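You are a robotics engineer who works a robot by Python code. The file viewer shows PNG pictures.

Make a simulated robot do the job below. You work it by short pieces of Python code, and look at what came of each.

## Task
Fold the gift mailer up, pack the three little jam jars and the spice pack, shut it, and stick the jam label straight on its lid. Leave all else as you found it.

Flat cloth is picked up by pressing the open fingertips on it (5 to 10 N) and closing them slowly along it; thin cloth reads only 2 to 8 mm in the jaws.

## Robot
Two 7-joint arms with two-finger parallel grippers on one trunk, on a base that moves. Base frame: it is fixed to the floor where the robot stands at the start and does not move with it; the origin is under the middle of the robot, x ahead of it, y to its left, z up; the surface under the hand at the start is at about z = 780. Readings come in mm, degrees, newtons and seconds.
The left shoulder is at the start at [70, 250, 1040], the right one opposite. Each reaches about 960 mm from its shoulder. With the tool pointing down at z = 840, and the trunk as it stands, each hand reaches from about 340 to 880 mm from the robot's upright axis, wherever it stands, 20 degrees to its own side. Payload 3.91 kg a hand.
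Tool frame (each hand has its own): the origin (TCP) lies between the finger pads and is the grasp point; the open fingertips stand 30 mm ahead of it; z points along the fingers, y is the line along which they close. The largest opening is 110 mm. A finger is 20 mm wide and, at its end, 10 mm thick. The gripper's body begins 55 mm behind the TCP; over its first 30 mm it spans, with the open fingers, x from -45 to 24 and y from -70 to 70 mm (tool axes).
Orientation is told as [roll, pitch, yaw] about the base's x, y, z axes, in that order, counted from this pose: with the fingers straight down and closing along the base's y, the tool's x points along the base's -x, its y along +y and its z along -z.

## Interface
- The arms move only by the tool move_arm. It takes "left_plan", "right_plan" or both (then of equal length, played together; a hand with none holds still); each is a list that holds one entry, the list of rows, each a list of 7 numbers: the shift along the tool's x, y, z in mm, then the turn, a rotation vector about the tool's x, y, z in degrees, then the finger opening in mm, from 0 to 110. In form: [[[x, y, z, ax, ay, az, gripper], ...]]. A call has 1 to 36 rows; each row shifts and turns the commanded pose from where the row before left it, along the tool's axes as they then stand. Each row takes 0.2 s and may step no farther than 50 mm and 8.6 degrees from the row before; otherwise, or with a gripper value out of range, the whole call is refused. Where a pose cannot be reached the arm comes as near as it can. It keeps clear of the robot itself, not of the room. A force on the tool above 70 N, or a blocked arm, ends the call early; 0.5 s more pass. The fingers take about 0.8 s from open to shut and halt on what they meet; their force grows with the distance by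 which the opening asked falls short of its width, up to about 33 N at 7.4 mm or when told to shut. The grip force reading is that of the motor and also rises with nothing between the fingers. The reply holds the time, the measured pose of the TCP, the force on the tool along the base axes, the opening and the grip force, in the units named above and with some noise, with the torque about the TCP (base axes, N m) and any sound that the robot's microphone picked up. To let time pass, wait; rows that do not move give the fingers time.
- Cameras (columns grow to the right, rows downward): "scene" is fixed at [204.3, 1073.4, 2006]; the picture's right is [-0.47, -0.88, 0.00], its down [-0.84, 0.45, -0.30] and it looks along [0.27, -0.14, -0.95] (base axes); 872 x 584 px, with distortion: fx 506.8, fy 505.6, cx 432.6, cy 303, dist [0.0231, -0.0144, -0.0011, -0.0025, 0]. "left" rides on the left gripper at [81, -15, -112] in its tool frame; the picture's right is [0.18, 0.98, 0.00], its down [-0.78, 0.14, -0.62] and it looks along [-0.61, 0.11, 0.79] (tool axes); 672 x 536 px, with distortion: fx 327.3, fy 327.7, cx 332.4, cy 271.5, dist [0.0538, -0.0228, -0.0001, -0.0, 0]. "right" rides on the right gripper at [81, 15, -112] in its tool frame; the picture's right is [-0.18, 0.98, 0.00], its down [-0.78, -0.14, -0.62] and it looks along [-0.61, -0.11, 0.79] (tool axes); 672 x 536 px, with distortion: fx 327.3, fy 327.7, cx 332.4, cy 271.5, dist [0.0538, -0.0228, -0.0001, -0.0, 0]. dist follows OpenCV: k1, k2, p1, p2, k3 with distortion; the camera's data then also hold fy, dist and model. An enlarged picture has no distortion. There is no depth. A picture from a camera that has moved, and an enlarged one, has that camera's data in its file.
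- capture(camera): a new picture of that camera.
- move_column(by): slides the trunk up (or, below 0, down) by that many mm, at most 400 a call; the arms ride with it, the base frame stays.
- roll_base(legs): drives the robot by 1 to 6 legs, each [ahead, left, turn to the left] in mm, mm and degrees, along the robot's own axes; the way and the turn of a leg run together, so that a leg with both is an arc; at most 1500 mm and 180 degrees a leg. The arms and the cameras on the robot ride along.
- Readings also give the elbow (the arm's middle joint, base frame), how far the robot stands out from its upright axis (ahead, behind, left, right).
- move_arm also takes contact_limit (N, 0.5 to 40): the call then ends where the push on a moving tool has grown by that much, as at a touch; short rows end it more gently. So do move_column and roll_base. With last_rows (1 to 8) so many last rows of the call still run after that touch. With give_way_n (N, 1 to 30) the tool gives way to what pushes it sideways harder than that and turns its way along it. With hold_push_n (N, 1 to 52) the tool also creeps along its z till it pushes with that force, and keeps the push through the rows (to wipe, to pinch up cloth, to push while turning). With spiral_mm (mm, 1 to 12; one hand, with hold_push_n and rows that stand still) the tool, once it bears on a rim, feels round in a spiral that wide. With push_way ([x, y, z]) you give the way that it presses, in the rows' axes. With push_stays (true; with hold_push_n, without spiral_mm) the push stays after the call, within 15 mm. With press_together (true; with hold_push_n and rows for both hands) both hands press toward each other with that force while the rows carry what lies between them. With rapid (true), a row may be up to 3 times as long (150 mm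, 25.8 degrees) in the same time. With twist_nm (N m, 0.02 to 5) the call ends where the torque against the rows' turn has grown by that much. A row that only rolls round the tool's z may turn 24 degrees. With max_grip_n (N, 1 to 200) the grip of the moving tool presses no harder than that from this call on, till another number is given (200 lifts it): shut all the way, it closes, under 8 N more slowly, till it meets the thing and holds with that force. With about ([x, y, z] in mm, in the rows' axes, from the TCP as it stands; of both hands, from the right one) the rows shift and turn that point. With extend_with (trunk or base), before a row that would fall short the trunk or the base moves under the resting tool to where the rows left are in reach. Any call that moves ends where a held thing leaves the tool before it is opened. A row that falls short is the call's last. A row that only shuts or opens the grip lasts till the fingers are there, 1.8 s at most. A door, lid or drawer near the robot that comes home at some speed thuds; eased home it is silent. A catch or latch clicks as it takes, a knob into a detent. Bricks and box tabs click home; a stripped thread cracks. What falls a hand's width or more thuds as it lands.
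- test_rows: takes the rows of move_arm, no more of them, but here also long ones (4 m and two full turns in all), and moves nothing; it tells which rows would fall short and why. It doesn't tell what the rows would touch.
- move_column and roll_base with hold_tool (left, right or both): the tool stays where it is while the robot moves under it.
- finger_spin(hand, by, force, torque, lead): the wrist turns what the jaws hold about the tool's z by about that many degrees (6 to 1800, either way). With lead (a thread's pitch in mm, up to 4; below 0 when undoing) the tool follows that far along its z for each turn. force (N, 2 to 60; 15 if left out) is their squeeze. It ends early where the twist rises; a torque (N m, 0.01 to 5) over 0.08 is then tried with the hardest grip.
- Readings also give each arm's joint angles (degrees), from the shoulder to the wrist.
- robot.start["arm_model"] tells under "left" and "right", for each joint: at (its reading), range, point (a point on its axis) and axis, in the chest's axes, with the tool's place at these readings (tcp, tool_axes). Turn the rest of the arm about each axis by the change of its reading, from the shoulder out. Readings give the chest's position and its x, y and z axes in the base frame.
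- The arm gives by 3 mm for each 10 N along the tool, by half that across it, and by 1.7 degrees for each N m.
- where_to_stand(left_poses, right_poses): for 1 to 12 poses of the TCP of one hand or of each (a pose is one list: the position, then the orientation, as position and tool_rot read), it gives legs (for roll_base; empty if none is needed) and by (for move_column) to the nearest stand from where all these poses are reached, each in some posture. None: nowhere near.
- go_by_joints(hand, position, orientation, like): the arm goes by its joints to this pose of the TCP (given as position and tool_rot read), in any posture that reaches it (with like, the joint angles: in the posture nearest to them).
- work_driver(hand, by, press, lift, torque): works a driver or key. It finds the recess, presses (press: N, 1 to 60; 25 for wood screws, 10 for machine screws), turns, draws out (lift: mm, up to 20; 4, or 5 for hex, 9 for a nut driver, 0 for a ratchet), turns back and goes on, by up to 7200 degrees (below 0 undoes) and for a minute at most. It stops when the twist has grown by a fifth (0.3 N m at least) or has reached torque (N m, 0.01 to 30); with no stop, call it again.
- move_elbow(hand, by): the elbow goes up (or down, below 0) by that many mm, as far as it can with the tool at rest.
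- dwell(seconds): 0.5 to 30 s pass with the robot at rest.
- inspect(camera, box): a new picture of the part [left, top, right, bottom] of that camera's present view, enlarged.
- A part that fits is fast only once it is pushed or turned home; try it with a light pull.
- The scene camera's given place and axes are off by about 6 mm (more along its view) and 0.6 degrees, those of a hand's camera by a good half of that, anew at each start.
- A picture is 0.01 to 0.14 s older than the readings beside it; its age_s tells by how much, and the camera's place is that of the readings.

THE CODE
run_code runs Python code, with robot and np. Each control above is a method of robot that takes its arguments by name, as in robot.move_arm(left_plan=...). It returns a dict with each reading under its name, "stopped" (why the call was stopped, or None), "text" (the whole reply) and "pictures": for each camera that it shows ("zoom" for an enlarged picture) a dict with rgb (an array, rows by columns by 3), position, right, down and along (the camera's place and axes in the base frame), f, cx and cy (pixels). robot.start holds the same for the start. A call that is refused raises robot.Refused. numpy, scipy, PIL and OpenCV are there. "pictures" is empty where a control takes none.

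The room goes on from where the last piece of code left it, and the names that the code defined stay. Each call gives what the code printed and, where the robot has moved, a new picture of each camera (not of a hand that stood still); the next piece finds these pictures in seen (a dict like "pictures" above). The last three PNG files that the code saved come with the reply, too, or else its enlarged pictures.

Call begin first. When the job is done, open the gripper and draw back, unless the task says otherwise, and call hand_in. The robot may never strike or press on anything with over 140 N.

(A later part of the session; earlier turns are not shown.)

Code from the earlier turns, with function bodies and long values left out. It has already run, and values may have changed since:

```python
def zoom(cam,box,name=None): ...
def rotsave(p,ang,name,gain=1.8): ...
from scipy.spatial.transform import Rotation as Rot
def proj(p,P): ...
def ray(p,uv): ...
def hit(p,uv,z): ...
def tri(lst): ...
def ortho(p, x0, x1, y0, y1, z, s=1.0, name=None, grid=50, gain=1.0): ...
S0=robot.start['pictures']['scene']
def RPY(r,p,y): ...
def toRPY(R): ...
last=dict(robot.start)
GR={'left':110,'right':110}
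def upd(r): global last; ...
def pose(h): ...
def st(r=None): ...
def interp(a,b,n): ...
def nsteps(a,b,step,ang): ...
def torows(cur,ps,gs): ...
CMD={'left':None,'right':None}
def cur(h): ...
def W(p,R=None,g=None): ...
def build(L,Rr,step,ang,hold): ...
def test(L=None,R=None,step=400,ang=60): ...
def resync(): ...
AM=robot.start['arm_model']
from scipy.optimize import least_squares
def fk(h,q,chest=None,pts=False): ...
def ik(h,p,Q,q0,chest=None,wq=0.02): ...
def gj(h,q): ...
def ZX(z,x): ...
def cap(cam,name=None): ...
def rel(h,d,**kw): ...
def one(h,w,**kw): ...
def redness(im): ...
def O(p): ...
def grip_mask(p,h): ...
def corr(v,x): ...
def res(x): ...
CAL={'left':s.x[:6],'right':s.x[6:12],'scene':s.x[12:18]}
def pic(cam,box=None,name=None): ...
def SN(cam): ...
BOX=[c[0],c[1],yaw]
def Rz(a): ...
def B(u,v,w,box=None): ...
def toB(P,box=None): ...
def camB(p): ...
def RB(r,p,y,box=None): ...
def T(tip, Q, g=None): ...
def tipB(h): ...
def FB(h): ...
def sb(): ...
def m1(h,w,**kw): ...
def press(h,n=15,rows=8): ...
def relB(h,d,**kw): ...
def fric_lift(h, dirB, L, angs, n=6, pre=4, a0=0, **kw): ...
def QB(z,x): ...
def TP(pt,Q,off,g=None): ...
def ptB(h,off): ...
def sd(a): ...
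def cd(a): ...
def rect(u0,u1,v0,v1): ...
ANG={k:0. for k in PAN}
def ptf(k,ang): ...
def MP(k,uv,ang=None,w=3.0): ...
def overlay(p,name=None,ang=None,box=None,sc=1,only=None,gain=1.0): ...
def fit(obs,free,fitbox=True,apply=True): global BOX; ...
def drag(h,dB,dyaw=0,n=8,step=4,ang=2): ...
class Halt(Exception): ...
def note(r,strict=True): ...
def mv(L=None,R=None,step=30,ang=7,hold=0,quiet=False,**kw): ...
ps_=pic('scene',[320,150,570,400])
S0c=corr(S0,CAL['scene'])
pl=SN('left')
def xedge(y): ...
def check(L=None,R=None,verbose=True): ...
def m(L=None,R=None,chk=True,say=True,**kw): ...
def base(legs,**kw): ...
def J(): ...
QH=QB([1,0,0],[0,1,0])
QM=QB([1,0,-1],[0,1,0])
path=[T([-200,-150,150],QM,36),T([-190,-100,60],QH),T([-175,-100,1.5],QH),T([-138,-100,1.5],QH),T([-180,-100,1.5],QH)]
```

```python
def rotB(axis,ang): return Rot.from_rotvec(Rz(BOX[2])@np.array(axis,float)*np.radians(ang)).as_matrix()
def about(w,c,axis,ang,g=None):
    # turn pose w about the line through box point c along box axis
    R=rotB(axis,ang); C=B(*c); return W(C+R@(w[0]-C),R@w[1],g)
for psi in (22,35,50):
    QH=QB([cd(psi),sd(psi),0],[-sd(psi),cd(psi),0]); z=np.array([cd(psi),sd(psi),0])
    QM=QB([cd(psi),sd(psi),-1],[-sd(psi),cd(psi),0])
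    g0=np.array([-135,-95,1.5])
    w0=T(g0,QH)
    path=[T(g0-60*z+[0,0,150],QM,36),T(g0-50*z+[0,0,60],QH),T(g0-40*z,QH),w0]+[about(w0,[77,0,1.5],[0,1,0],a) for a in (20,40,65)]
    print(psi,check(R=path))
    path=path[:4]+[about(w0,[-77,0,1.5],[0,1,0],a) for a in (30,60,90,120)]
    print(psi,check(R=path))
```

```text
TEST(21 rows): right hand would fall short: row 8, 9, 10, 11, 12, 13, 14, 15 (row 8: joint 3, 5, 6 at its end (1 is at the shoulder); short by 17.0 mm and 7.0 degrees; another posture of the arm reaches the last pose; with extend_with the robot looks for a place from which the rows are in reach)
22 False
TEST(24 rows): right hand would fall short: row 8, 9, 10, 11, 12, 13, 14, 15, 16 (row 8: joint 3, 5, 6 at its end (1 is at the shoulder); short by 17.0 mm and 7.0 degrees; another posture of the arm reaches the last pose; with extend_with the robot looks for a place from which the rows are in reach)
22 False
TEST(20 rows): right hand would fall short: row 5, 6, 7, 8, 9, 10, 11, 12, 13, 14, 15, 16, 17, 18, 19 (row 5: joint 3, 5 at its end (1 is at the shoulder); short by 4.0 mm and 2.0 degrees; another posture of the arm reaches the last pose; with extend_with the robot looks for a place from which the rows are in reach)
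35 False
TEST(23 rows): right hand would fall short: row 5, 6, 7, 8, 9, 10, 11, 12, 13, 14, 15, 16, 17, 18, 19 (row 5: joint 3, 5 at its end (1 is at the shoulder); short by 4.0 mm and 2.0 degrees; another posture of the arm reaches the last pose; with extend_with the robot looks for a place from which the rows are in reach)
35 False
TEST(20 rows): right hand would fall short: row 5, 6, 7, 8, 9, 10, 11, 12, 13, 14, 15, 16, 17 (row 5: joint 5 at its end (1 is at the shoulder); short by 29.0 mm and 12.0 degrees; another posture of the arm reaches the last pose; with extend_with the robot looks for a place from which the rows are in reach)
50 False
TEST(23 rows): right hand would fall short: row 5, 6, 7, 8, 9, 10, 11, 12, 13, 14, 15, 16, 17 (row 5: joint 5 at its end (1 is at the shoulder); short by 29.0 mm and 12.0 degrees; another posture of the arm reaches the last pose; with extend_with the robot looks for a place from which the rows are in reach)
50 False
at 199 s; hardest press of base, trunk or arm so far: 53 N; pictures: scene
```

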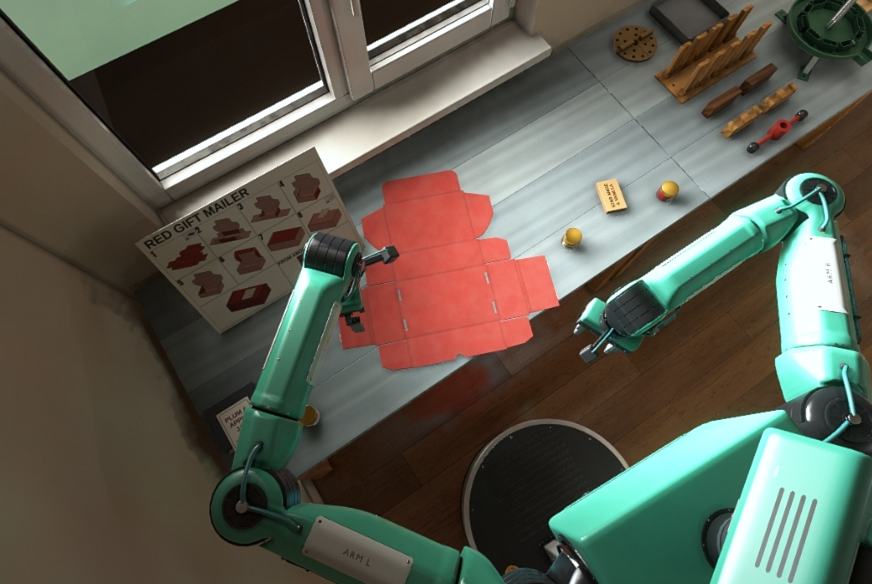

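```python
def ikm(h,w,q0,chest=None,wl=6):
    # IK that keeps off the joint limits
    rg=np.array(AM[h]['range']); q0=np.clip(np.array(q0,float),rg[:,0]+1,rg[:,1]-1); mid=rg.mean(1); half=(rg[:,1]-rg[:,0])/2
    def f(q):
        a,A=fk(h,q,chest)
        return np.r_[a-w[0],3*Rot.from_matrix(A.T@w[1]).as_rotvec(degrees=True),0.01*(q-q0),0.5*((q-mid)/half)**6]
    s=least_squares(f,q0,bounds=(rg[:,0],rg[:,1]),max_nfev=60)
    return s.x,np.linalg.norm(s.fun[:6])
def track(h,ws,q0,chest=None,show=True):
    q=np.array(q0,float)
    for w in ws:
        q,e=ikm(h,w,q,chest)
        if show: print(np.round(q),'err %.1f'%e,'elbow',np.round(fk(h,q,chest,True)[2][3]))
    return q
psi=25
QH=QB([cd(psi),sd(psi),0],[-sd(psi),cd(psi),0]); z=np.array([cd(psi),sd(psi),0]); w0=T(g0,QH)
for dz in (0,-150):
    ch=(np.array(last['chest position'])+[0,0,dz],np.array(last['chest axes']).T)
    print('dz',dz)
    track('right',[T(g0-60*z+[0,0,150],QH),w0]+[about(w0,[77,0,1.5],[0,1,0],a) for a in (20,40,65)]+[about(w0,[-77,0,1.5],[0,1,0],a) for a in (30,60,90,120)],[40,40,-50,120,0,-60,100],ch)
```

```text
dz 0
[  3.  23. -70. 124. -73. -67. 165.] err 0.0 elbow [  9. 407. 867.]
[-17.   2. -36. 102. -90. -28. 172.] err 22.8 elbow [-121.  541.  853.]
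[-11.   6. -41. 117. -47. -45. 144.] err 0.0 elbow [-80. 519. 846.]
[  3.   1. -35. 125. -16. -75. 128.] err 0.0 elbow [ 16. 550. 842.]
[  26.   -3.  -21.  114.   11. -104.  130.] err 0.0 elbow [168. 579. 889.]
[ -9.   7. -42. 115. -37. -50. 144.] err 0.0 elbow [-66. 509. 845.]
[  3.   2. -32. 118.  -1. -81. 133.] err 0.0 elbow [ 16. 543. 842.]
[  18.   -0.  -21.  105.   26. -103.  139.] err 0.0 elbow [118. 558. 865.]
[  32.    5.  -22.   80.   56. -109.  149.] err 0.0 elbow [206. 525. 911.]
dz -150
[  7.  13. -66. 141. -59. -74. 136.] err 0.0 elbow [ 38. 477. 701.]
[  1.  17. -58. 120. -69. -55. 161.] err 0.0 elbow [ -2. 447. 703.]
[  8.   9. -52. 133. -35. -76. 137.] err 0.0 elbow [ 51. 500. 699.]
[  22.   -4.  -36.  133.  -11. -103.  127.] err 0.0 elbow [144. 591. 728.]
[  51.    8.  -31.  115.   36. -115.  154.] err 0.0 elbow [302. 503. 856.]
[ 20.  18. -62. 131. -24. -86. 155.] err 0.0 elbow [123. 442. 732.]
[  24.    7.  -39.  129.   11. -106.  148.] err 0.0 elbow [159. 516. 734.]
[  37.    9.  -31.  112.   48. -112.  163.] err 0.0 elbow [234. 494. 786.]
[  47.   15.  -34.   89.   80. -108.  169.] err 0.0 elbow [276. 459. 835.]
at 199 s; hardest press of base, trunk or arm so far: 53 N; pictures: none, as the robot has not moved
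```

```python
base([[50,0,0]])
QL=RB(0,0,180)
m(L=[T([100,60,200],RB(0,0,135)),T([128,20,100],QL),T([128,20,8],QL)])
def press(h,n=15,rows=8):
    r=upd(robot.move_arm(**{h+'_plan':[[[0,0,0,0,0,0,GR[h]]]*rows]},hold_push_n=n,push_stays=True)); CMD[h]=None; note(r); sb(); return r
press('left',15)
Q45=RB(0,-45,0); hk=[-10,0,15]
def arc(c_u,Lr,a,v): return [c_u-Lr*cd(a),v,Lr*sd(a)]
pre=[TP([-200,-140,100],Q45,hk,0),TP([-180,-102,-8],Q45,hk),TP([-153,-102,-8],Q45,hk)]
lift=[TP(arc(77,230,a,-102),Q45,hk) for a in np.arange(0,56,5.)]
print(check(R=pre+lift))
m(R=pre[:2],hold=2); m(R=pre[2:],step=5,contact_limit=4,hold=1); J()
```

```text
[-43.8, 794.3, 0.5] [726.0, 290.0, 581.0, 584.0] None
  L tip [128.8  19.6   6.7] F [ 0.5 -0.1  0.8] op 110.1 | R tip [-157.5 -247.1  195.9] F [ 0.2 -0.9  0.4] op 60.3
  L tip [129.5  19.    1.7] F [-2.2  0.4 14.3] op 110.0 | R tip [-158.5 -246.4  195.3] F [ 0.4 -0.8  0.3] op 60.3
True
  L tip [129.5  19.    1.7] F [-1.9 -0.4 13.6] op 110.0 | R tip [-174.8 -104.2  -26.3] F [-0.1 -0.4 -0.2] op 0.0
  L tip [129.5  19.    1.7] F [-0.8  0.5 14.1] op 110.0 | R tip [-147.9 -102.   -26.2] F [0.4 0.  0.5] op 0.0
L [71.3, 4.9, -94.1, 47.8, -100.6, 73.3, 27.9] [402.2, 1065.7, 1112.9] 
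R [76.5, -7.2, -137.5, 108.7, -143.9, 94.8, -24.2] [410.0, 617.0, 1139.5] chest [-39.8, 797.5, 1243.0]
at 213 s; hardest press of base, trunk or arm so far: 53 N; pictures: scene, right, left
```

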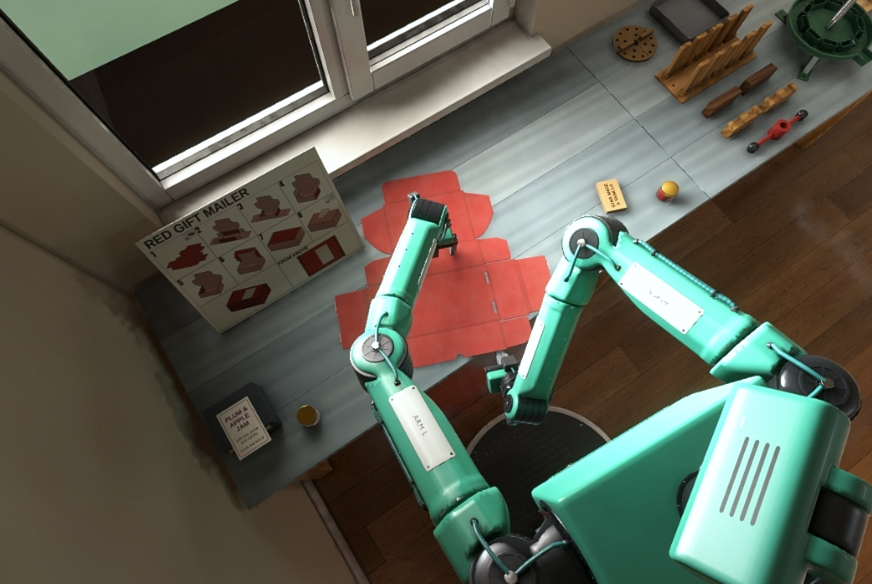

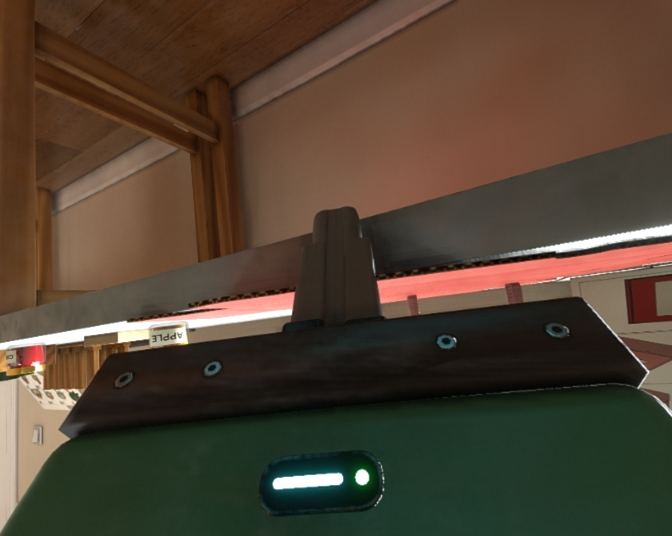

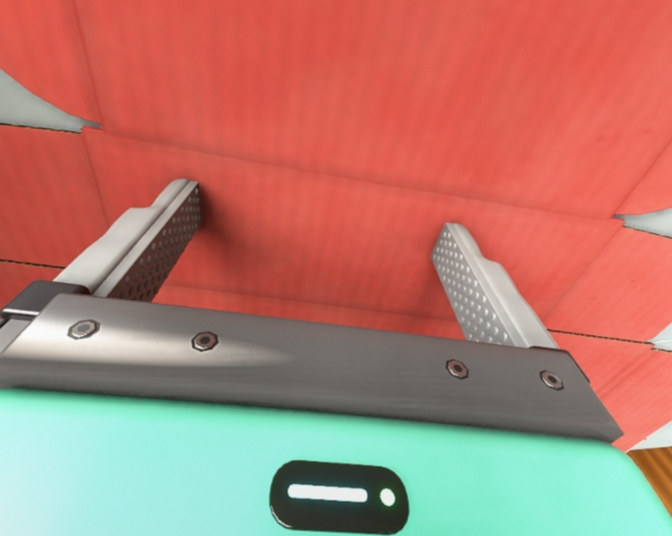

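```python
for a in (2,6,12,18,25):
    m(R=[TP(arc(77,227 if a>5 else 230,a,-102),Q45,hk)],step=8,hold=2)
ANG['K']=0
```

```text
L tip [129.5  19.    1.7] F [-0.7  0.1 14. ] op 110.0 | R tip [-151.1 -102.9  -10. ] F [-0.6  0.1 -0.6] op 0.0
  L tip [129.6  19.1   1.7] F [-1.1 -0.  13.7] op 110.0 | R tip [-144.6 -102.3    7.6] F [-1.6  0.2  0. ] op 0.0
  L tip [129.6  19.1   1.7] F [-0.6  0.  13.9] op 110.0 | R tip [-139.7 -102.4   29.5] F [-0.1  0.2 -1.5] op 0.0
  L tip [129.6  19.1   1.8] F [-0.9  0.9 13.7] op 110.0 | R tip [-135.9 -102.5   52.4] F [-0.7 -0.7 -0.5] op 0.0
  L tip [129.6  19.1   1.8] F [ 0.5  0.6 14. ] op 110.0 | R tip [-124.3 -101.7   79.2] F [-1.1 -1.3 -1.1] op 0.0
at 219 s; hardest press of base, trunk or arm so far: 53 N; pictures: scene, right
```

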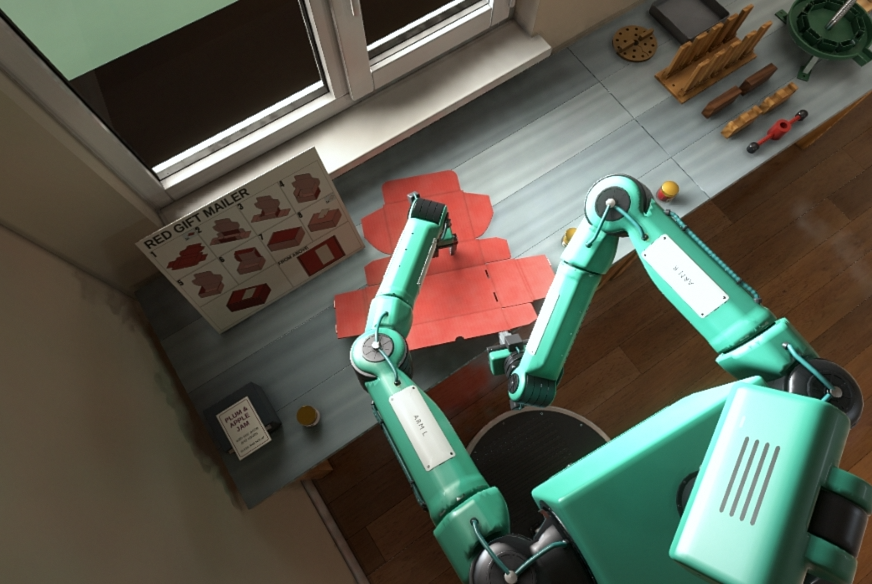

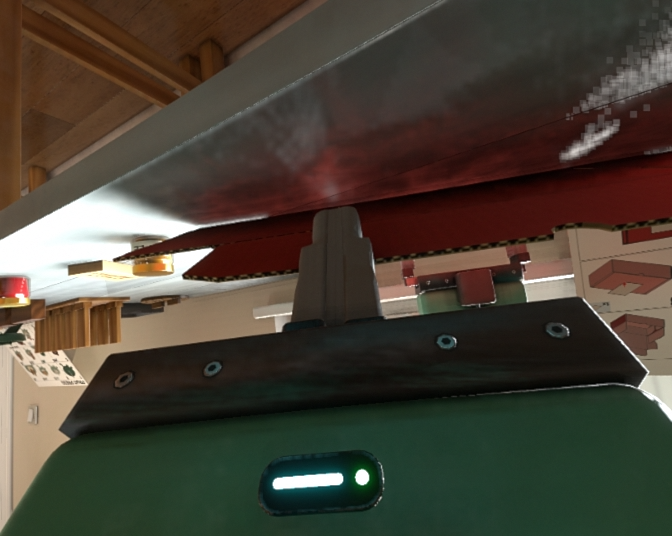

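```python
for a in (35,45,55):
    m(R=[TP(arc(77,223,a-5,-102),Q45,hk),TP(arc(77,223,a,-102),Q45,hk)],step=8,hold=2)
pic('right',name='a.png'); pic('scene',[320,150,570,400],'b.png')
m(R=[TP(arc(77,223,a,-102),Q45,hk) for a in (50,45,40,35,30,25,20)],step=10,hold=2)
```

```text
L tip [129.6  19.1   1.8] F [-0.2  0.3 14.2] op 110.0 | R tip [-103.4 -102.9  109.3] F [-1.9 -0.7 -2.1] op 0.0
  L tip [129.6  19.1   1.8] F [-0.4  0.3 14.2] op 110.0 | R tip [ -75.8 -102.   140.3] F [-1.2  0.1 -0.2] op 0.0
  L tip [129.6  19.1   1.8] F [-0.3  0.3 14.4] op 110.0 | R tip [ -48.  -102.   165.5] F [-1.5 -0.3  0.1] op 0.0
  L tip [129.6  19.1   1.8] F [-0.6  0.2 14.4] op 110.0 | R tip [-129.4 -102.9   59. ] F [-0.7 -0.6 -0.2] op 0.0
at 227 s; hardest press of base, trunk or arm so far: 53 N; pictures: scene, right, a.png, b.png
```

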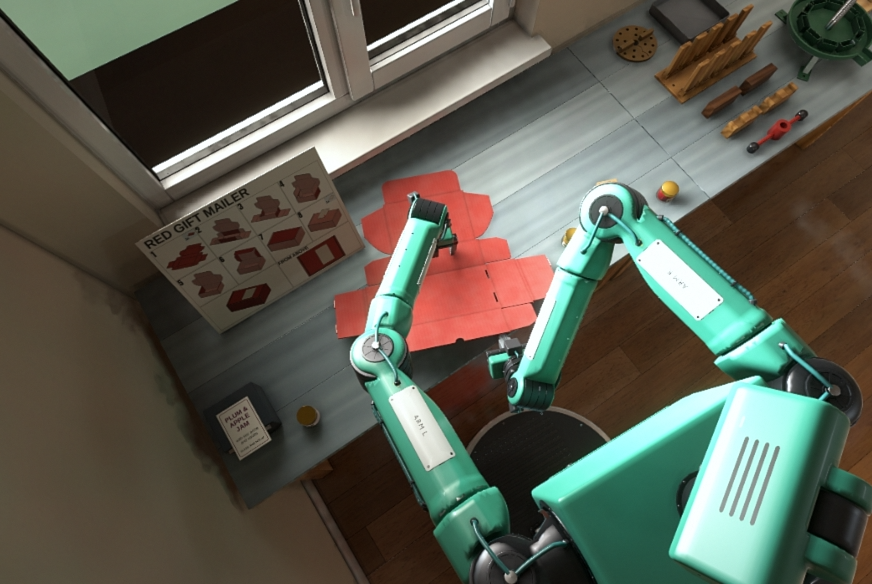

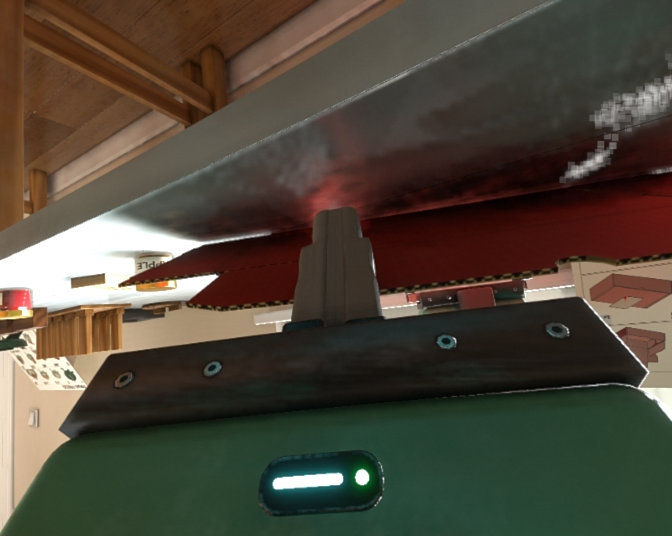

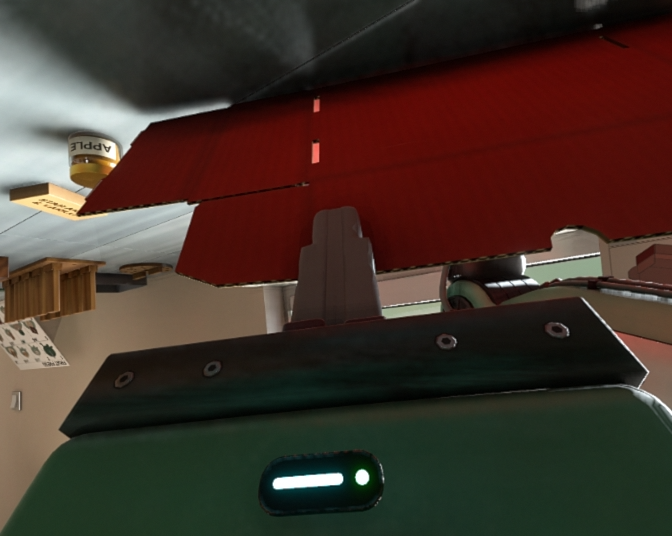

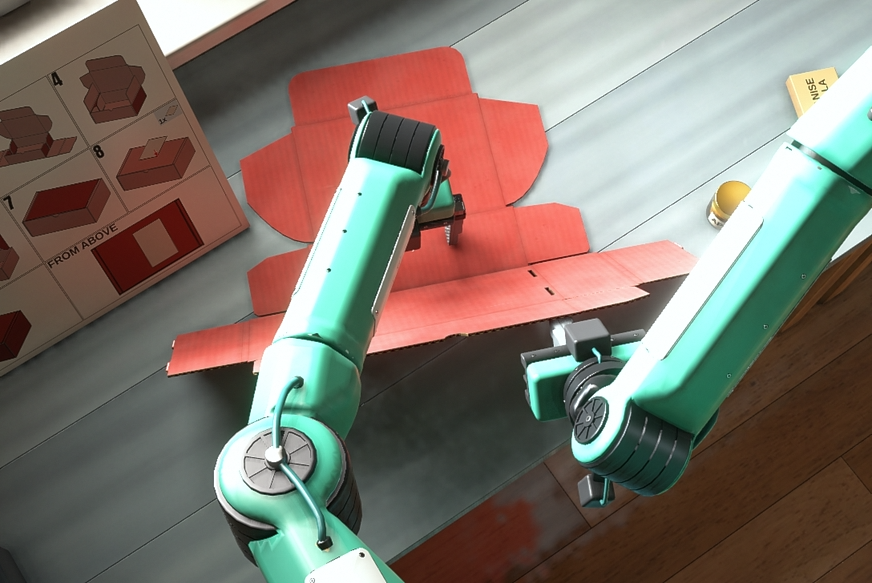

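```python
m(R=[TP([-149,-102,19],Q45,hk)],step=10)
relB('left',[0,0,12],step=3)
m(L=[T([120,15,60],QL),T([15,10,70],QL)],step=15)
pic('right',name='a.png')
m(L=[T([15,10,40],QL),T([11,10,15],QL),T([10,10,7],QL)],step=5)
press('left',18)
ps_=pic('scene',[320,150,570,400]); overlay(ps_,'b.png',ang={'K':22,'F':15});
```

```text
L tip [129.6  19.1   1.8] F [-0.3  0.6 14.3] op 110.0 | R tip [-146.3 -101.4    3.2] F [ 0.5  0.1 -0.7] op 0.0
  L tip [127.7  20.6   6.8] F [-0.3 -0.3  0.8] op 110.1 | R tip [-145.9 -102.2    2.1] F [ 0.3  0.5 -0.3] op 0.0
  L tip [13.3 10.5 62.7] F [0.3 0.4 0.7] op 110.1 | R tip [-146. -102.    2.] F [-0.1 -0.4 -0.4] op 0.0
  L tip [ 9.9 12.5  4.4] F [1.1 1.5 8.2] op 110.0 | R tip [-145.3 -102.5    1.1] F [-1.4  0.6 -2.4] op 0.0
  L tip [ 8.9 11.7  1.1] F [-0.4  0.8 17.5] op 110.0 | R tip [-145.6 -102.6    1.2] F [-2.7 -0.5 -2.7] op 0.0
at 239 s; hardest press of base, trunk or arm so far: 53 N; pictures: scene, right, left, a.png, b.png
```

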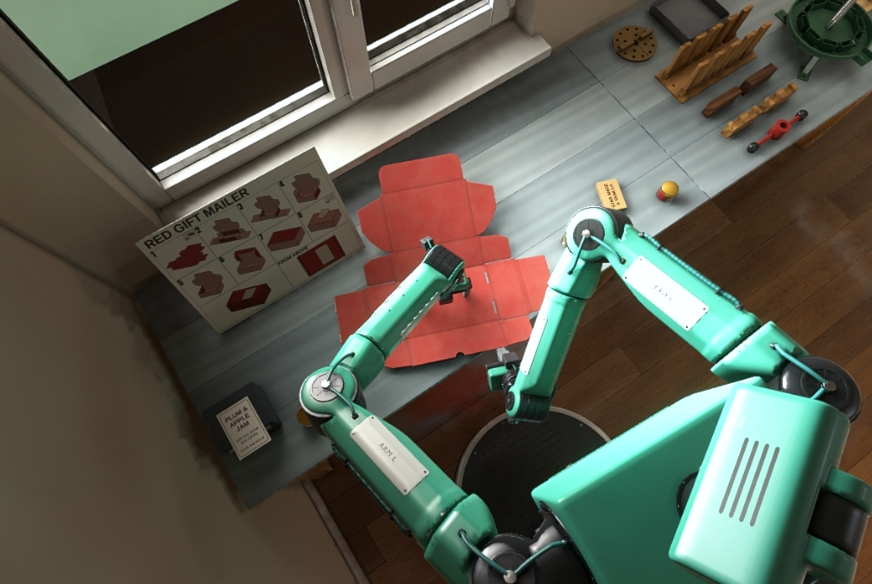

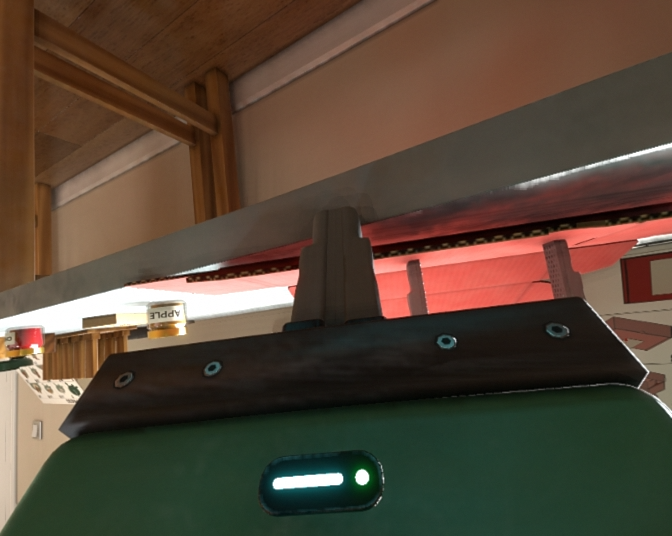

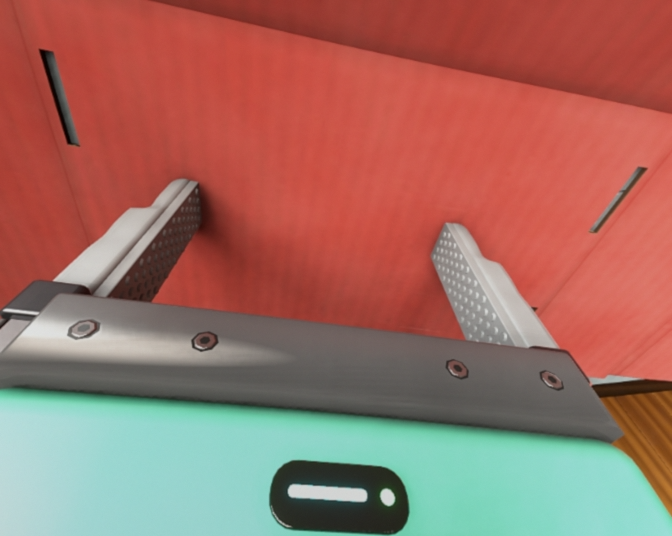

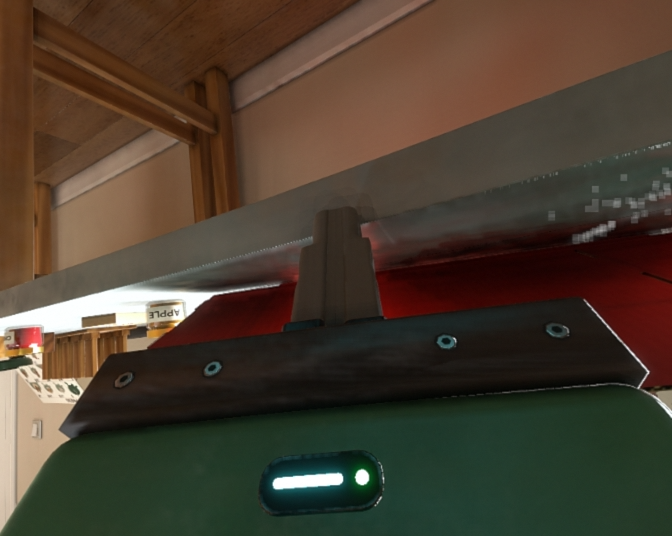

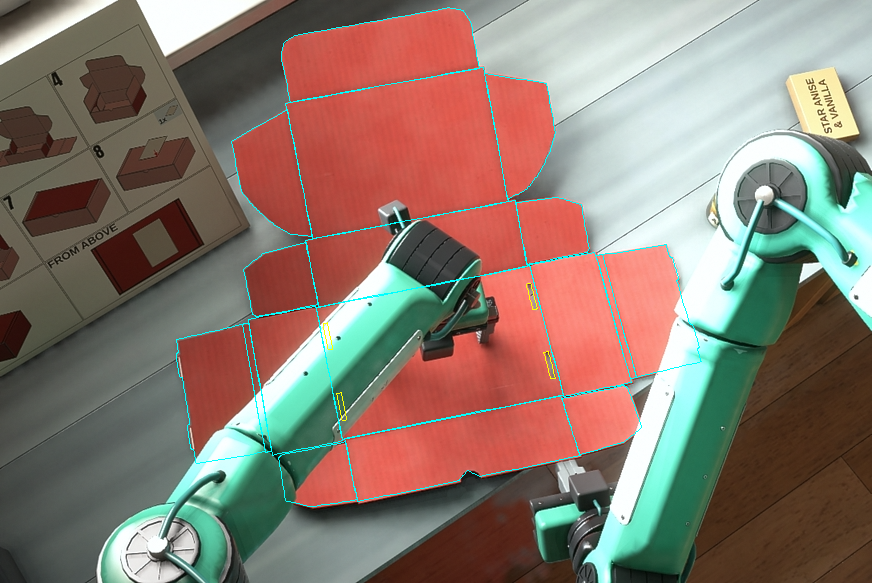

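```python
ANG['K']=22
def wallpt(a,r,v,cu=-77,sg=-1):
    # point on the outer face of a wall hinged at u=cu, folded by a
    return [cu+sg*(r*cd(a)+1.5*sd(a)),v,1.5+r*sd(a)-1.5*cd(a)]
def Fpose(a,v=-100):
    if a<45: return TP(wallpt(a,76,v),Q45,[-10,0,30-18])
    return TP(wallpt(a,58,v),Q45,[-10,0,30])
for a1,a2 in ((20,60),(60,90),(90,115)):
    m(R=[Fpose(a) for a in range(a1,a2+1,5)],step=8,hold=2)
m(R=[Fpose(a) for a in range(110,59,-10)],step=8,hold=2)
m(R=[TP([-170,-100,110],Q45,[-10,0,30])],hold=1)
pr=pic('right');ps_=pic('scene',[320,150,570,400])
overlay(pr,'a.png',ang={'K':22,'F':85},sc=2,only=['F','eFr','eFl']);overlay(ps_,'b.png',ang={'K':22,'F':85});
```

```text
L tip [ 9.2 11.6  1. ] F [-1.2  0.3 19. ] op 110.0 | R tip [-116.1  -99.3   44.6] F [-4.2  0.1 -1.8] op 0.0
  L tip [ 9.2 11.6  1.1] F [-0.4  0.2 19. ] op 110.0 | R tip [-88.4 -98.5  52.7] F [-3.7 -1.3  0.1] op 0.0
  L tip [ 9.2 11.5  1. ] F [-1.3  1.6 19.5] op 110.0 | R tip [-62.5 -99.6  49.6] F [-3.6 -1.5  2.9] op 0.0
  L tip [ 9.2 11.5  1. ] F [-1.4  1.3 18.2] op 110.0 | R tip [-117.1  -97.7   45.1] F [-0.3 -0.2  0.1] op 0.0
  L tip [ 9.2 11.5  1. ] F [-1.3  0.3 19.5] op 110.0 | R tip [-177.9 -100.   102. ] F [ 0.3 -0.5  0.3] op 0.0
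at 248 s; hardest press of base, trunk or arm so far: 53 N; pictures: scene, right, a.png, b.png
```

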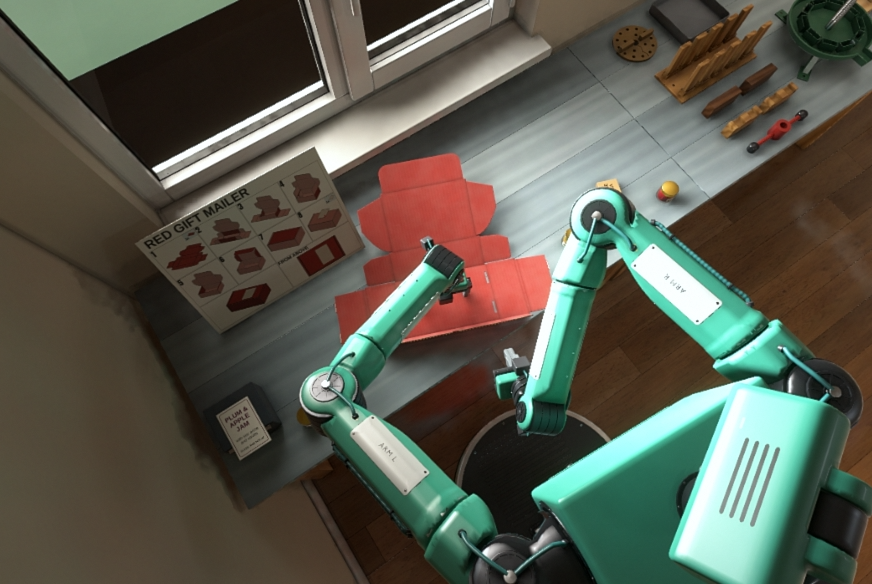

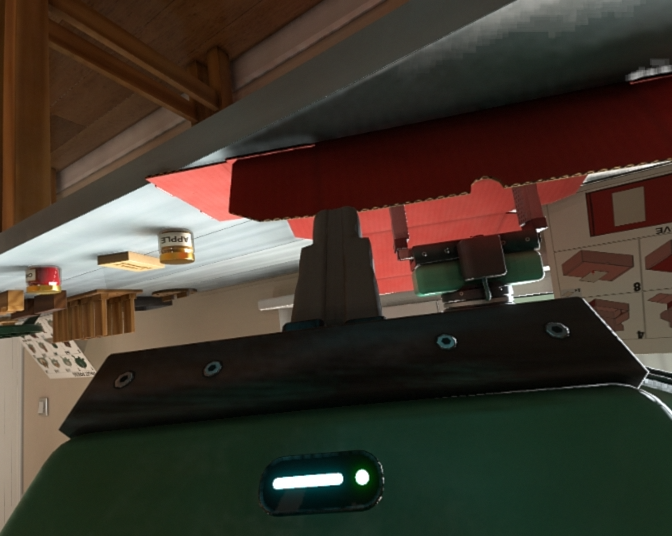

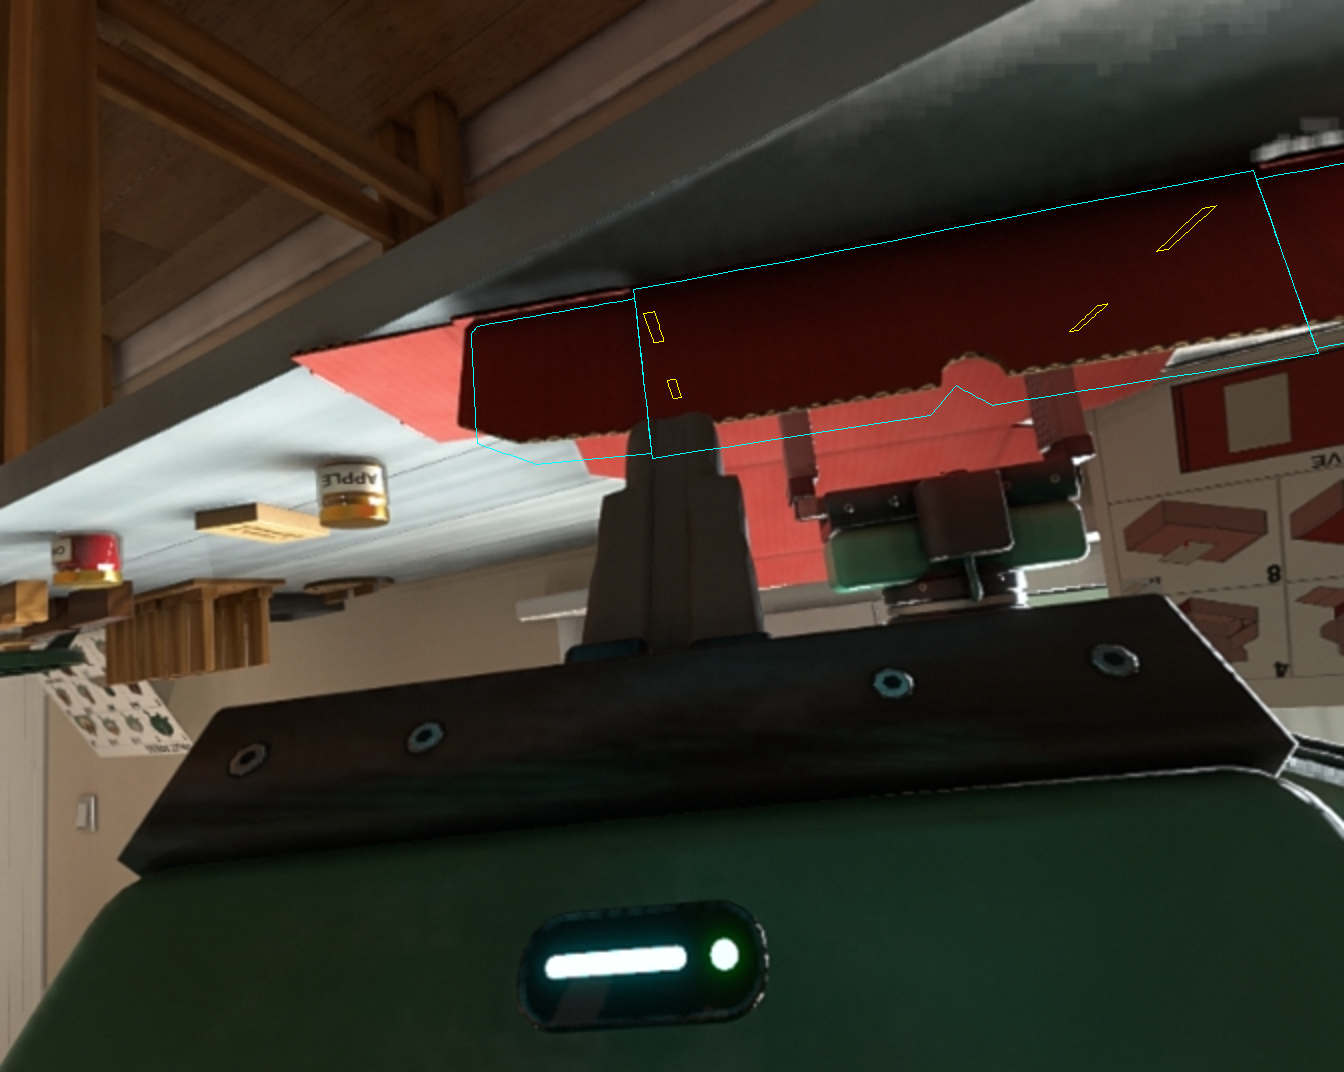

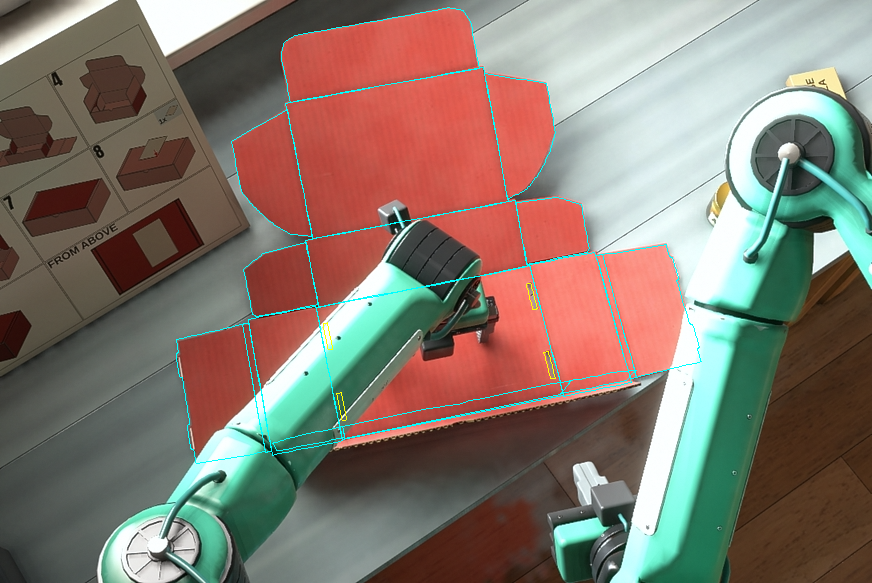

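```python
fit([(pr,'F',(-153,11),(1006/2,372/2)),(pr,'F',(-153,-11),(943/2,383/2)),(ps_,'F',(-153,119),(334,446))],['F'],fitbox=False)
m(R=[Fpose(60)])
m(R=[Fpose(a) for a in range(65,136,5)],step=8,hold=3)
m(R=[Fpose(a) for a in range(130,59,-10)],step=8,hold=2)
m(R=[TP([-170,-100,110],Q45,[-10,0,30])],hold=1)
pr=pic('right',[200,100,672,300]);ps_=pic('scene',[370,280,550,380])
overlay(pr,'a.png',ang={'K':22,'F':85},only=['F','eFr','eFl']);overlay(ps_,'b.png',ang={'K':22,'F':85});
```

```text
box [542.3 852.  -16.4] {'F': 70.3} res [ 1.9  1.4 12.5]
  L tip [ 9.2 11.5  1.1] F [ 0.1  0.7 16.6] op 110.0 | R tip [-113.9 -100.9   43.9] F [ 1.1  0.  -0.5] op 0.0
  L tip [ 9.2 11.5  1. ] F [-0.3  0.2 18.3] op 110.0 | R tip [-46.6 -99.   40.6] F [-3.3  0.5  3.2] op 0.0
  L tip [ 9.3 11.6  1. ] F [-1.2  1.1 18.9] op 110.0 | R tip [-115.2 -100.    45.4] F [-0.3  0.7  0.1] op 0.0
  L tip [ 9.3 11.6  1. ] F [-1.7  1.2 19.1] op 110.0 | R tip [-177.4 -100.3  104.9] F [-0.1  0.3  0.4] op 0.0
at 258 s; hardest press of base, trunk or arm so far: 53 N; pictures: scene, a.png, b.png
```

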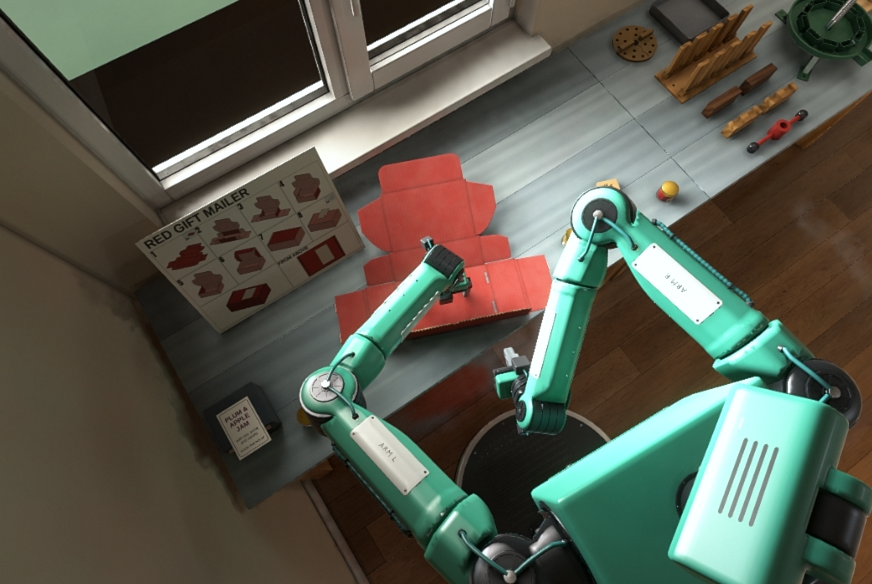

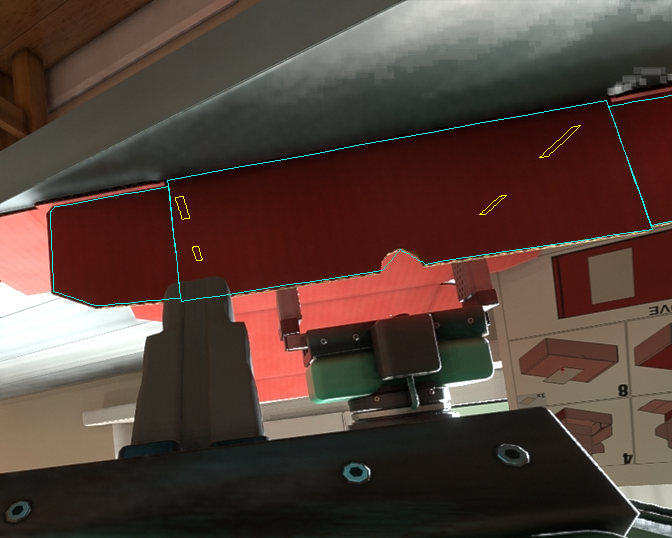

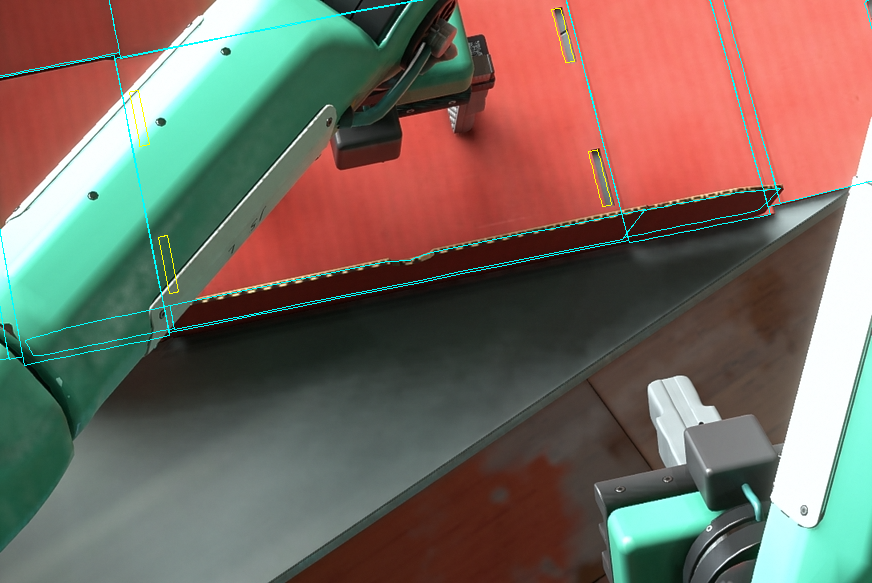

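```python
m(R=[Fpose(75)])
m(R=[Fpose(a) for a in range(80,141,5)],step=8,hold=3)
m(R=[Fpose(a) for a in range(130,69,-10)],step=8,hold=2)
m(R=[TP([-170,-100,110],Q45,[-10,0,30])],hold=1)
ANG['F']=90
ps_=pic('scene',[370,280,550,380]);overlay(ps_,'b.png');J()
```

```text
L tip [ 9.3 11.6  1.1] F [-0.7  1.4 15.4] op 110.0 | R tip [-101.   -99.8   51.9] F [0.3 0.5 0.4] op 0.0
  L tip [ 9.3 11.6  1.1] F [ 0.2  1.1 18.5] op 110.0 | R tip [-42.  -98.9  35.9] F [-3.3  0.4  6.9] op 0.0
  L tip [ 9.3 11.5  1. ] F [-1.7  1.2 18.8] op 110.0 | R tip [-106.7 -100.    49.8] F [-1.  -0.3  0.5] op 0.0
  L tip [ 9.3 11.5  1. ] F [-2.5  1.3 19.4] op 110.0 | R tip [-177.4 -100.3  106. ] F [-0.9  0.1  0.8] op 0.0
L [70.4, 20.1, -97.0, 81.7, -107.1, 74.1, 48.3] [379.8, 1171.7, 1112.3] 
R [88.0, -7.1, -125.1, 124.0, -131.3, 104.5, -23.5] [421.5, 617.9, 1215.4] chest [-40.6, 796.7, 1241.6]
at 267 s; hardest press of base, trunk or arm so far: 53 N; pictures: scene, b.png
```

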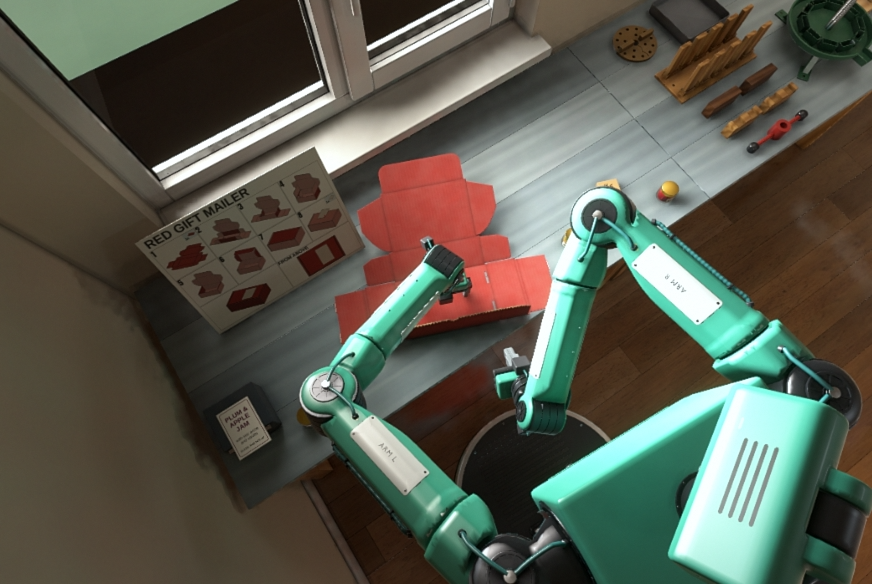

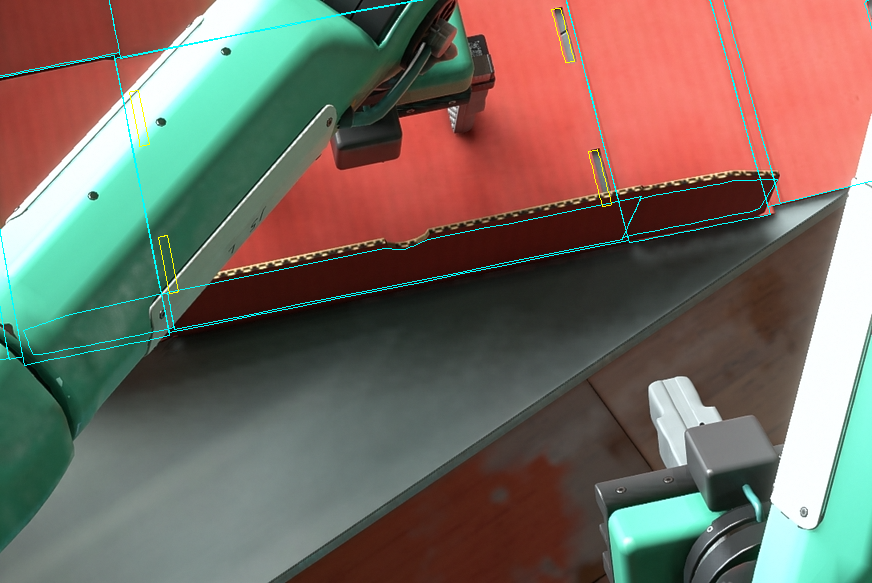

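```python
ANG['F']=93
FP=np.array([[x,y,z] for z in np.arange(-55,30.1,2.5) for x in (-10,10) for y in ((-10,10) if z>5 else (-15,15))],float)
tau=55; QK=QB([0,sd(tau),-cd(tau)],[0,cd(tau),sd(tau)])
def Kcontact(w):
    P=np.array([toB(w[0]+w[1]@q) for q in FP]); P=P[P[:,1]>-106]
    r=np.hypot(P[:,0]-77,P[:,2]-1.5); a=np.degrees(np.arctan2(P[:,2]-1.5,P[:,0]-77)+1.5/r)
    i=a.argmax(); return a[i],r[i]
def Kpose(K,r=243,v=-88):
    a=K-5
    for i in range(3):
        w=T([77+r*cd(a),v,1.5+r*sd(a)],QK,0); k,rr=Kcontact(w); a+=K-k; r+=(243-rr)*0.8
    return T([77+r*cd(a),v,1.5+r*sd(a)],QK,0)
for K in (18,22,60,90,140): print(K,toB(Kpose(K)[0]+30*QK[:,2]),Kcontact(Kpose(K)))
w18=Kpose(18); t18=toB(w18[0]+30*QK[:,2])
pre=[TP([-170,-200,160],Q45,[-10,0,30]),T([0,-280,200],RB(0,0,-60)),T([t18[0],-220,150],QK),T(t18+[0,-50,10],QK),w18]
print(check(R=pre+[Kpose(K) for K in (40,60,90,115,140)]))
m(R=pre[:-1]); m(R=pre[-1:],step=8,hold=1)
m(R=[Kpose(K) for K in (22,26)],step=5,hold=2)
```

```text
18 [323.5 -88.   51.2] (np.float64(17.992652487676285), np.float64(242.94089643444357))
22 [317.8 -88.   67.1] (np.float64(21.992983374676232), np.float64(242.94842750029866))
60 [214.8 -88.  187.3] (np.float64(60.00918763067183), np.float64(243.0297966701678))
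90 [ 93.4 -88.  222.1] (np.float64(90.01533816444443), np.float64(243.11413349733564))
140 [-98.2 -88.  167. ] (np.float64(140.0016070454142), np.float64(243.02602791254753))
TEST(24 rows): right hand would fall short: row 13, 14 (row 13: the arm is stretched; short by 41.0 mm and 0.0 degrees; another posture of the arm reaches the last pose; with extend_with the robot looks for a place from which the rows are in reach)
False
TEST(23 rows): right hand would fall short: row 22, 23 (row 22: the arm is stretched; short by 15.0 mm and 0.0 degrees; the last pose is in reach with the trunk moved by -50.0 mm; with extend_with the robot looks for a place from which the rows are in reach)
Traceback (most recent call last):
  File "code48", line 18, in <module>
    m(R=pre[:-1]); m(R=pre[-1:],step=8,hold=1)
    ~^^^^^^^^^^^^
  File "code38", line 15, in m
    if chk and not check(L,R): raise Halt('test')
                               ^^^^^^^^^^^^^^^^^^
Halt: test
at 267 s; hardest press of base, trunk or arm so far: 53 N; pictures: scene
```

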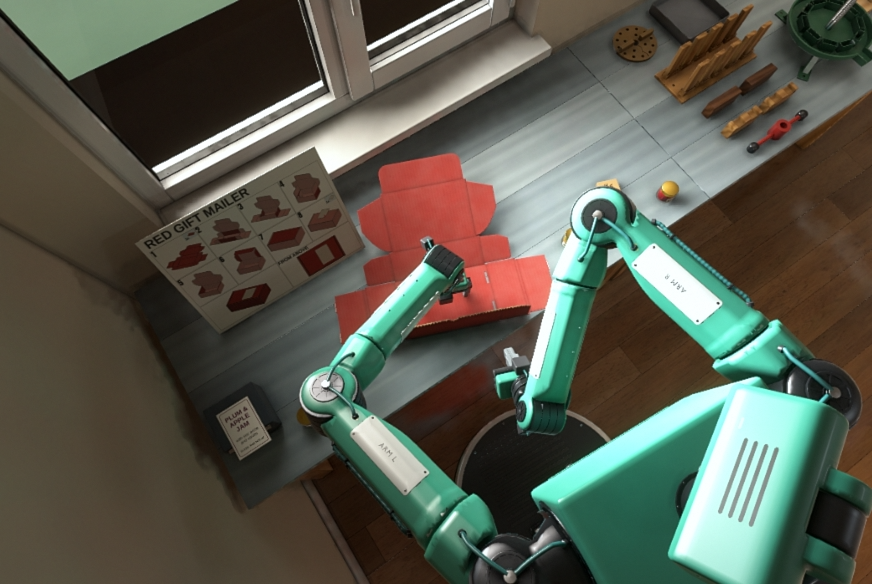

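```python
m(R=pre[:2])
base([[85,0,0]],hold_tool='both'); sb()
print(check(R=pre[2:]+[Kpose(K) for K in (40,60,90,115,140)]))
m(R=pre[2:-1]); m(R=pre[-1:],step=8,hold=1)
m(R=[Kpose(K) for K in (22,26)],step=5,hold=2);J()
```

```text
L tip [ 9.4 11.5  1.1] F [-1.3  2.7 16.6] op 110.0 | R tip [  -0.1 -278.7  199.4] F [1.2 1.  0.9] op 0.0
[35.3, 795.2, 1.0] [619.0, 290.0, 470.0, 640.0] None
  L tip [ 9.3 11.5  1.1] F [-1.7  0.7 17.6] op 110.0 | R tip [   0.8 -277.9  199.6] F [-0.3  0.2 -0.2] op 0.0
True
  L tip [ 9.3 11.5  1.1] F [ 0.5  0.8 17.4] op 110.0 | R tip [ 323.9 -135.7   62.2] F [ 0.3 -0.4 -0.2] op 0.0
  L tip [ 9.3 11.5  1.1] F [-0.3  1.2 17.4] op 110.0 | R tip [323.1 -88.6  52.4] F [-0.4  0.3  0.1] op 0.0
  L tip [ 9.3 11.5  1.1] F [ 0.4  0.4 17.8] op 110.0 | R tip [312.7 -88.   84.6] F [-0.2 -0.1 -0.5] op 0.0
L [68.5, 24.7, -99.1, 97.7, -112.9, 75.2, 60.6] [450.0, 1205.8, 1106.4] 
R [68.7, 31.6, -89.5, 57.3, -41.6, 43.2, -80.2] [444.5, 359.8, 1117.3] chest [46.1, 796.3, 1244.2]
at 283 s; hardest press of base, trunk or arm so far: 53 N; pictures: scene, right
```

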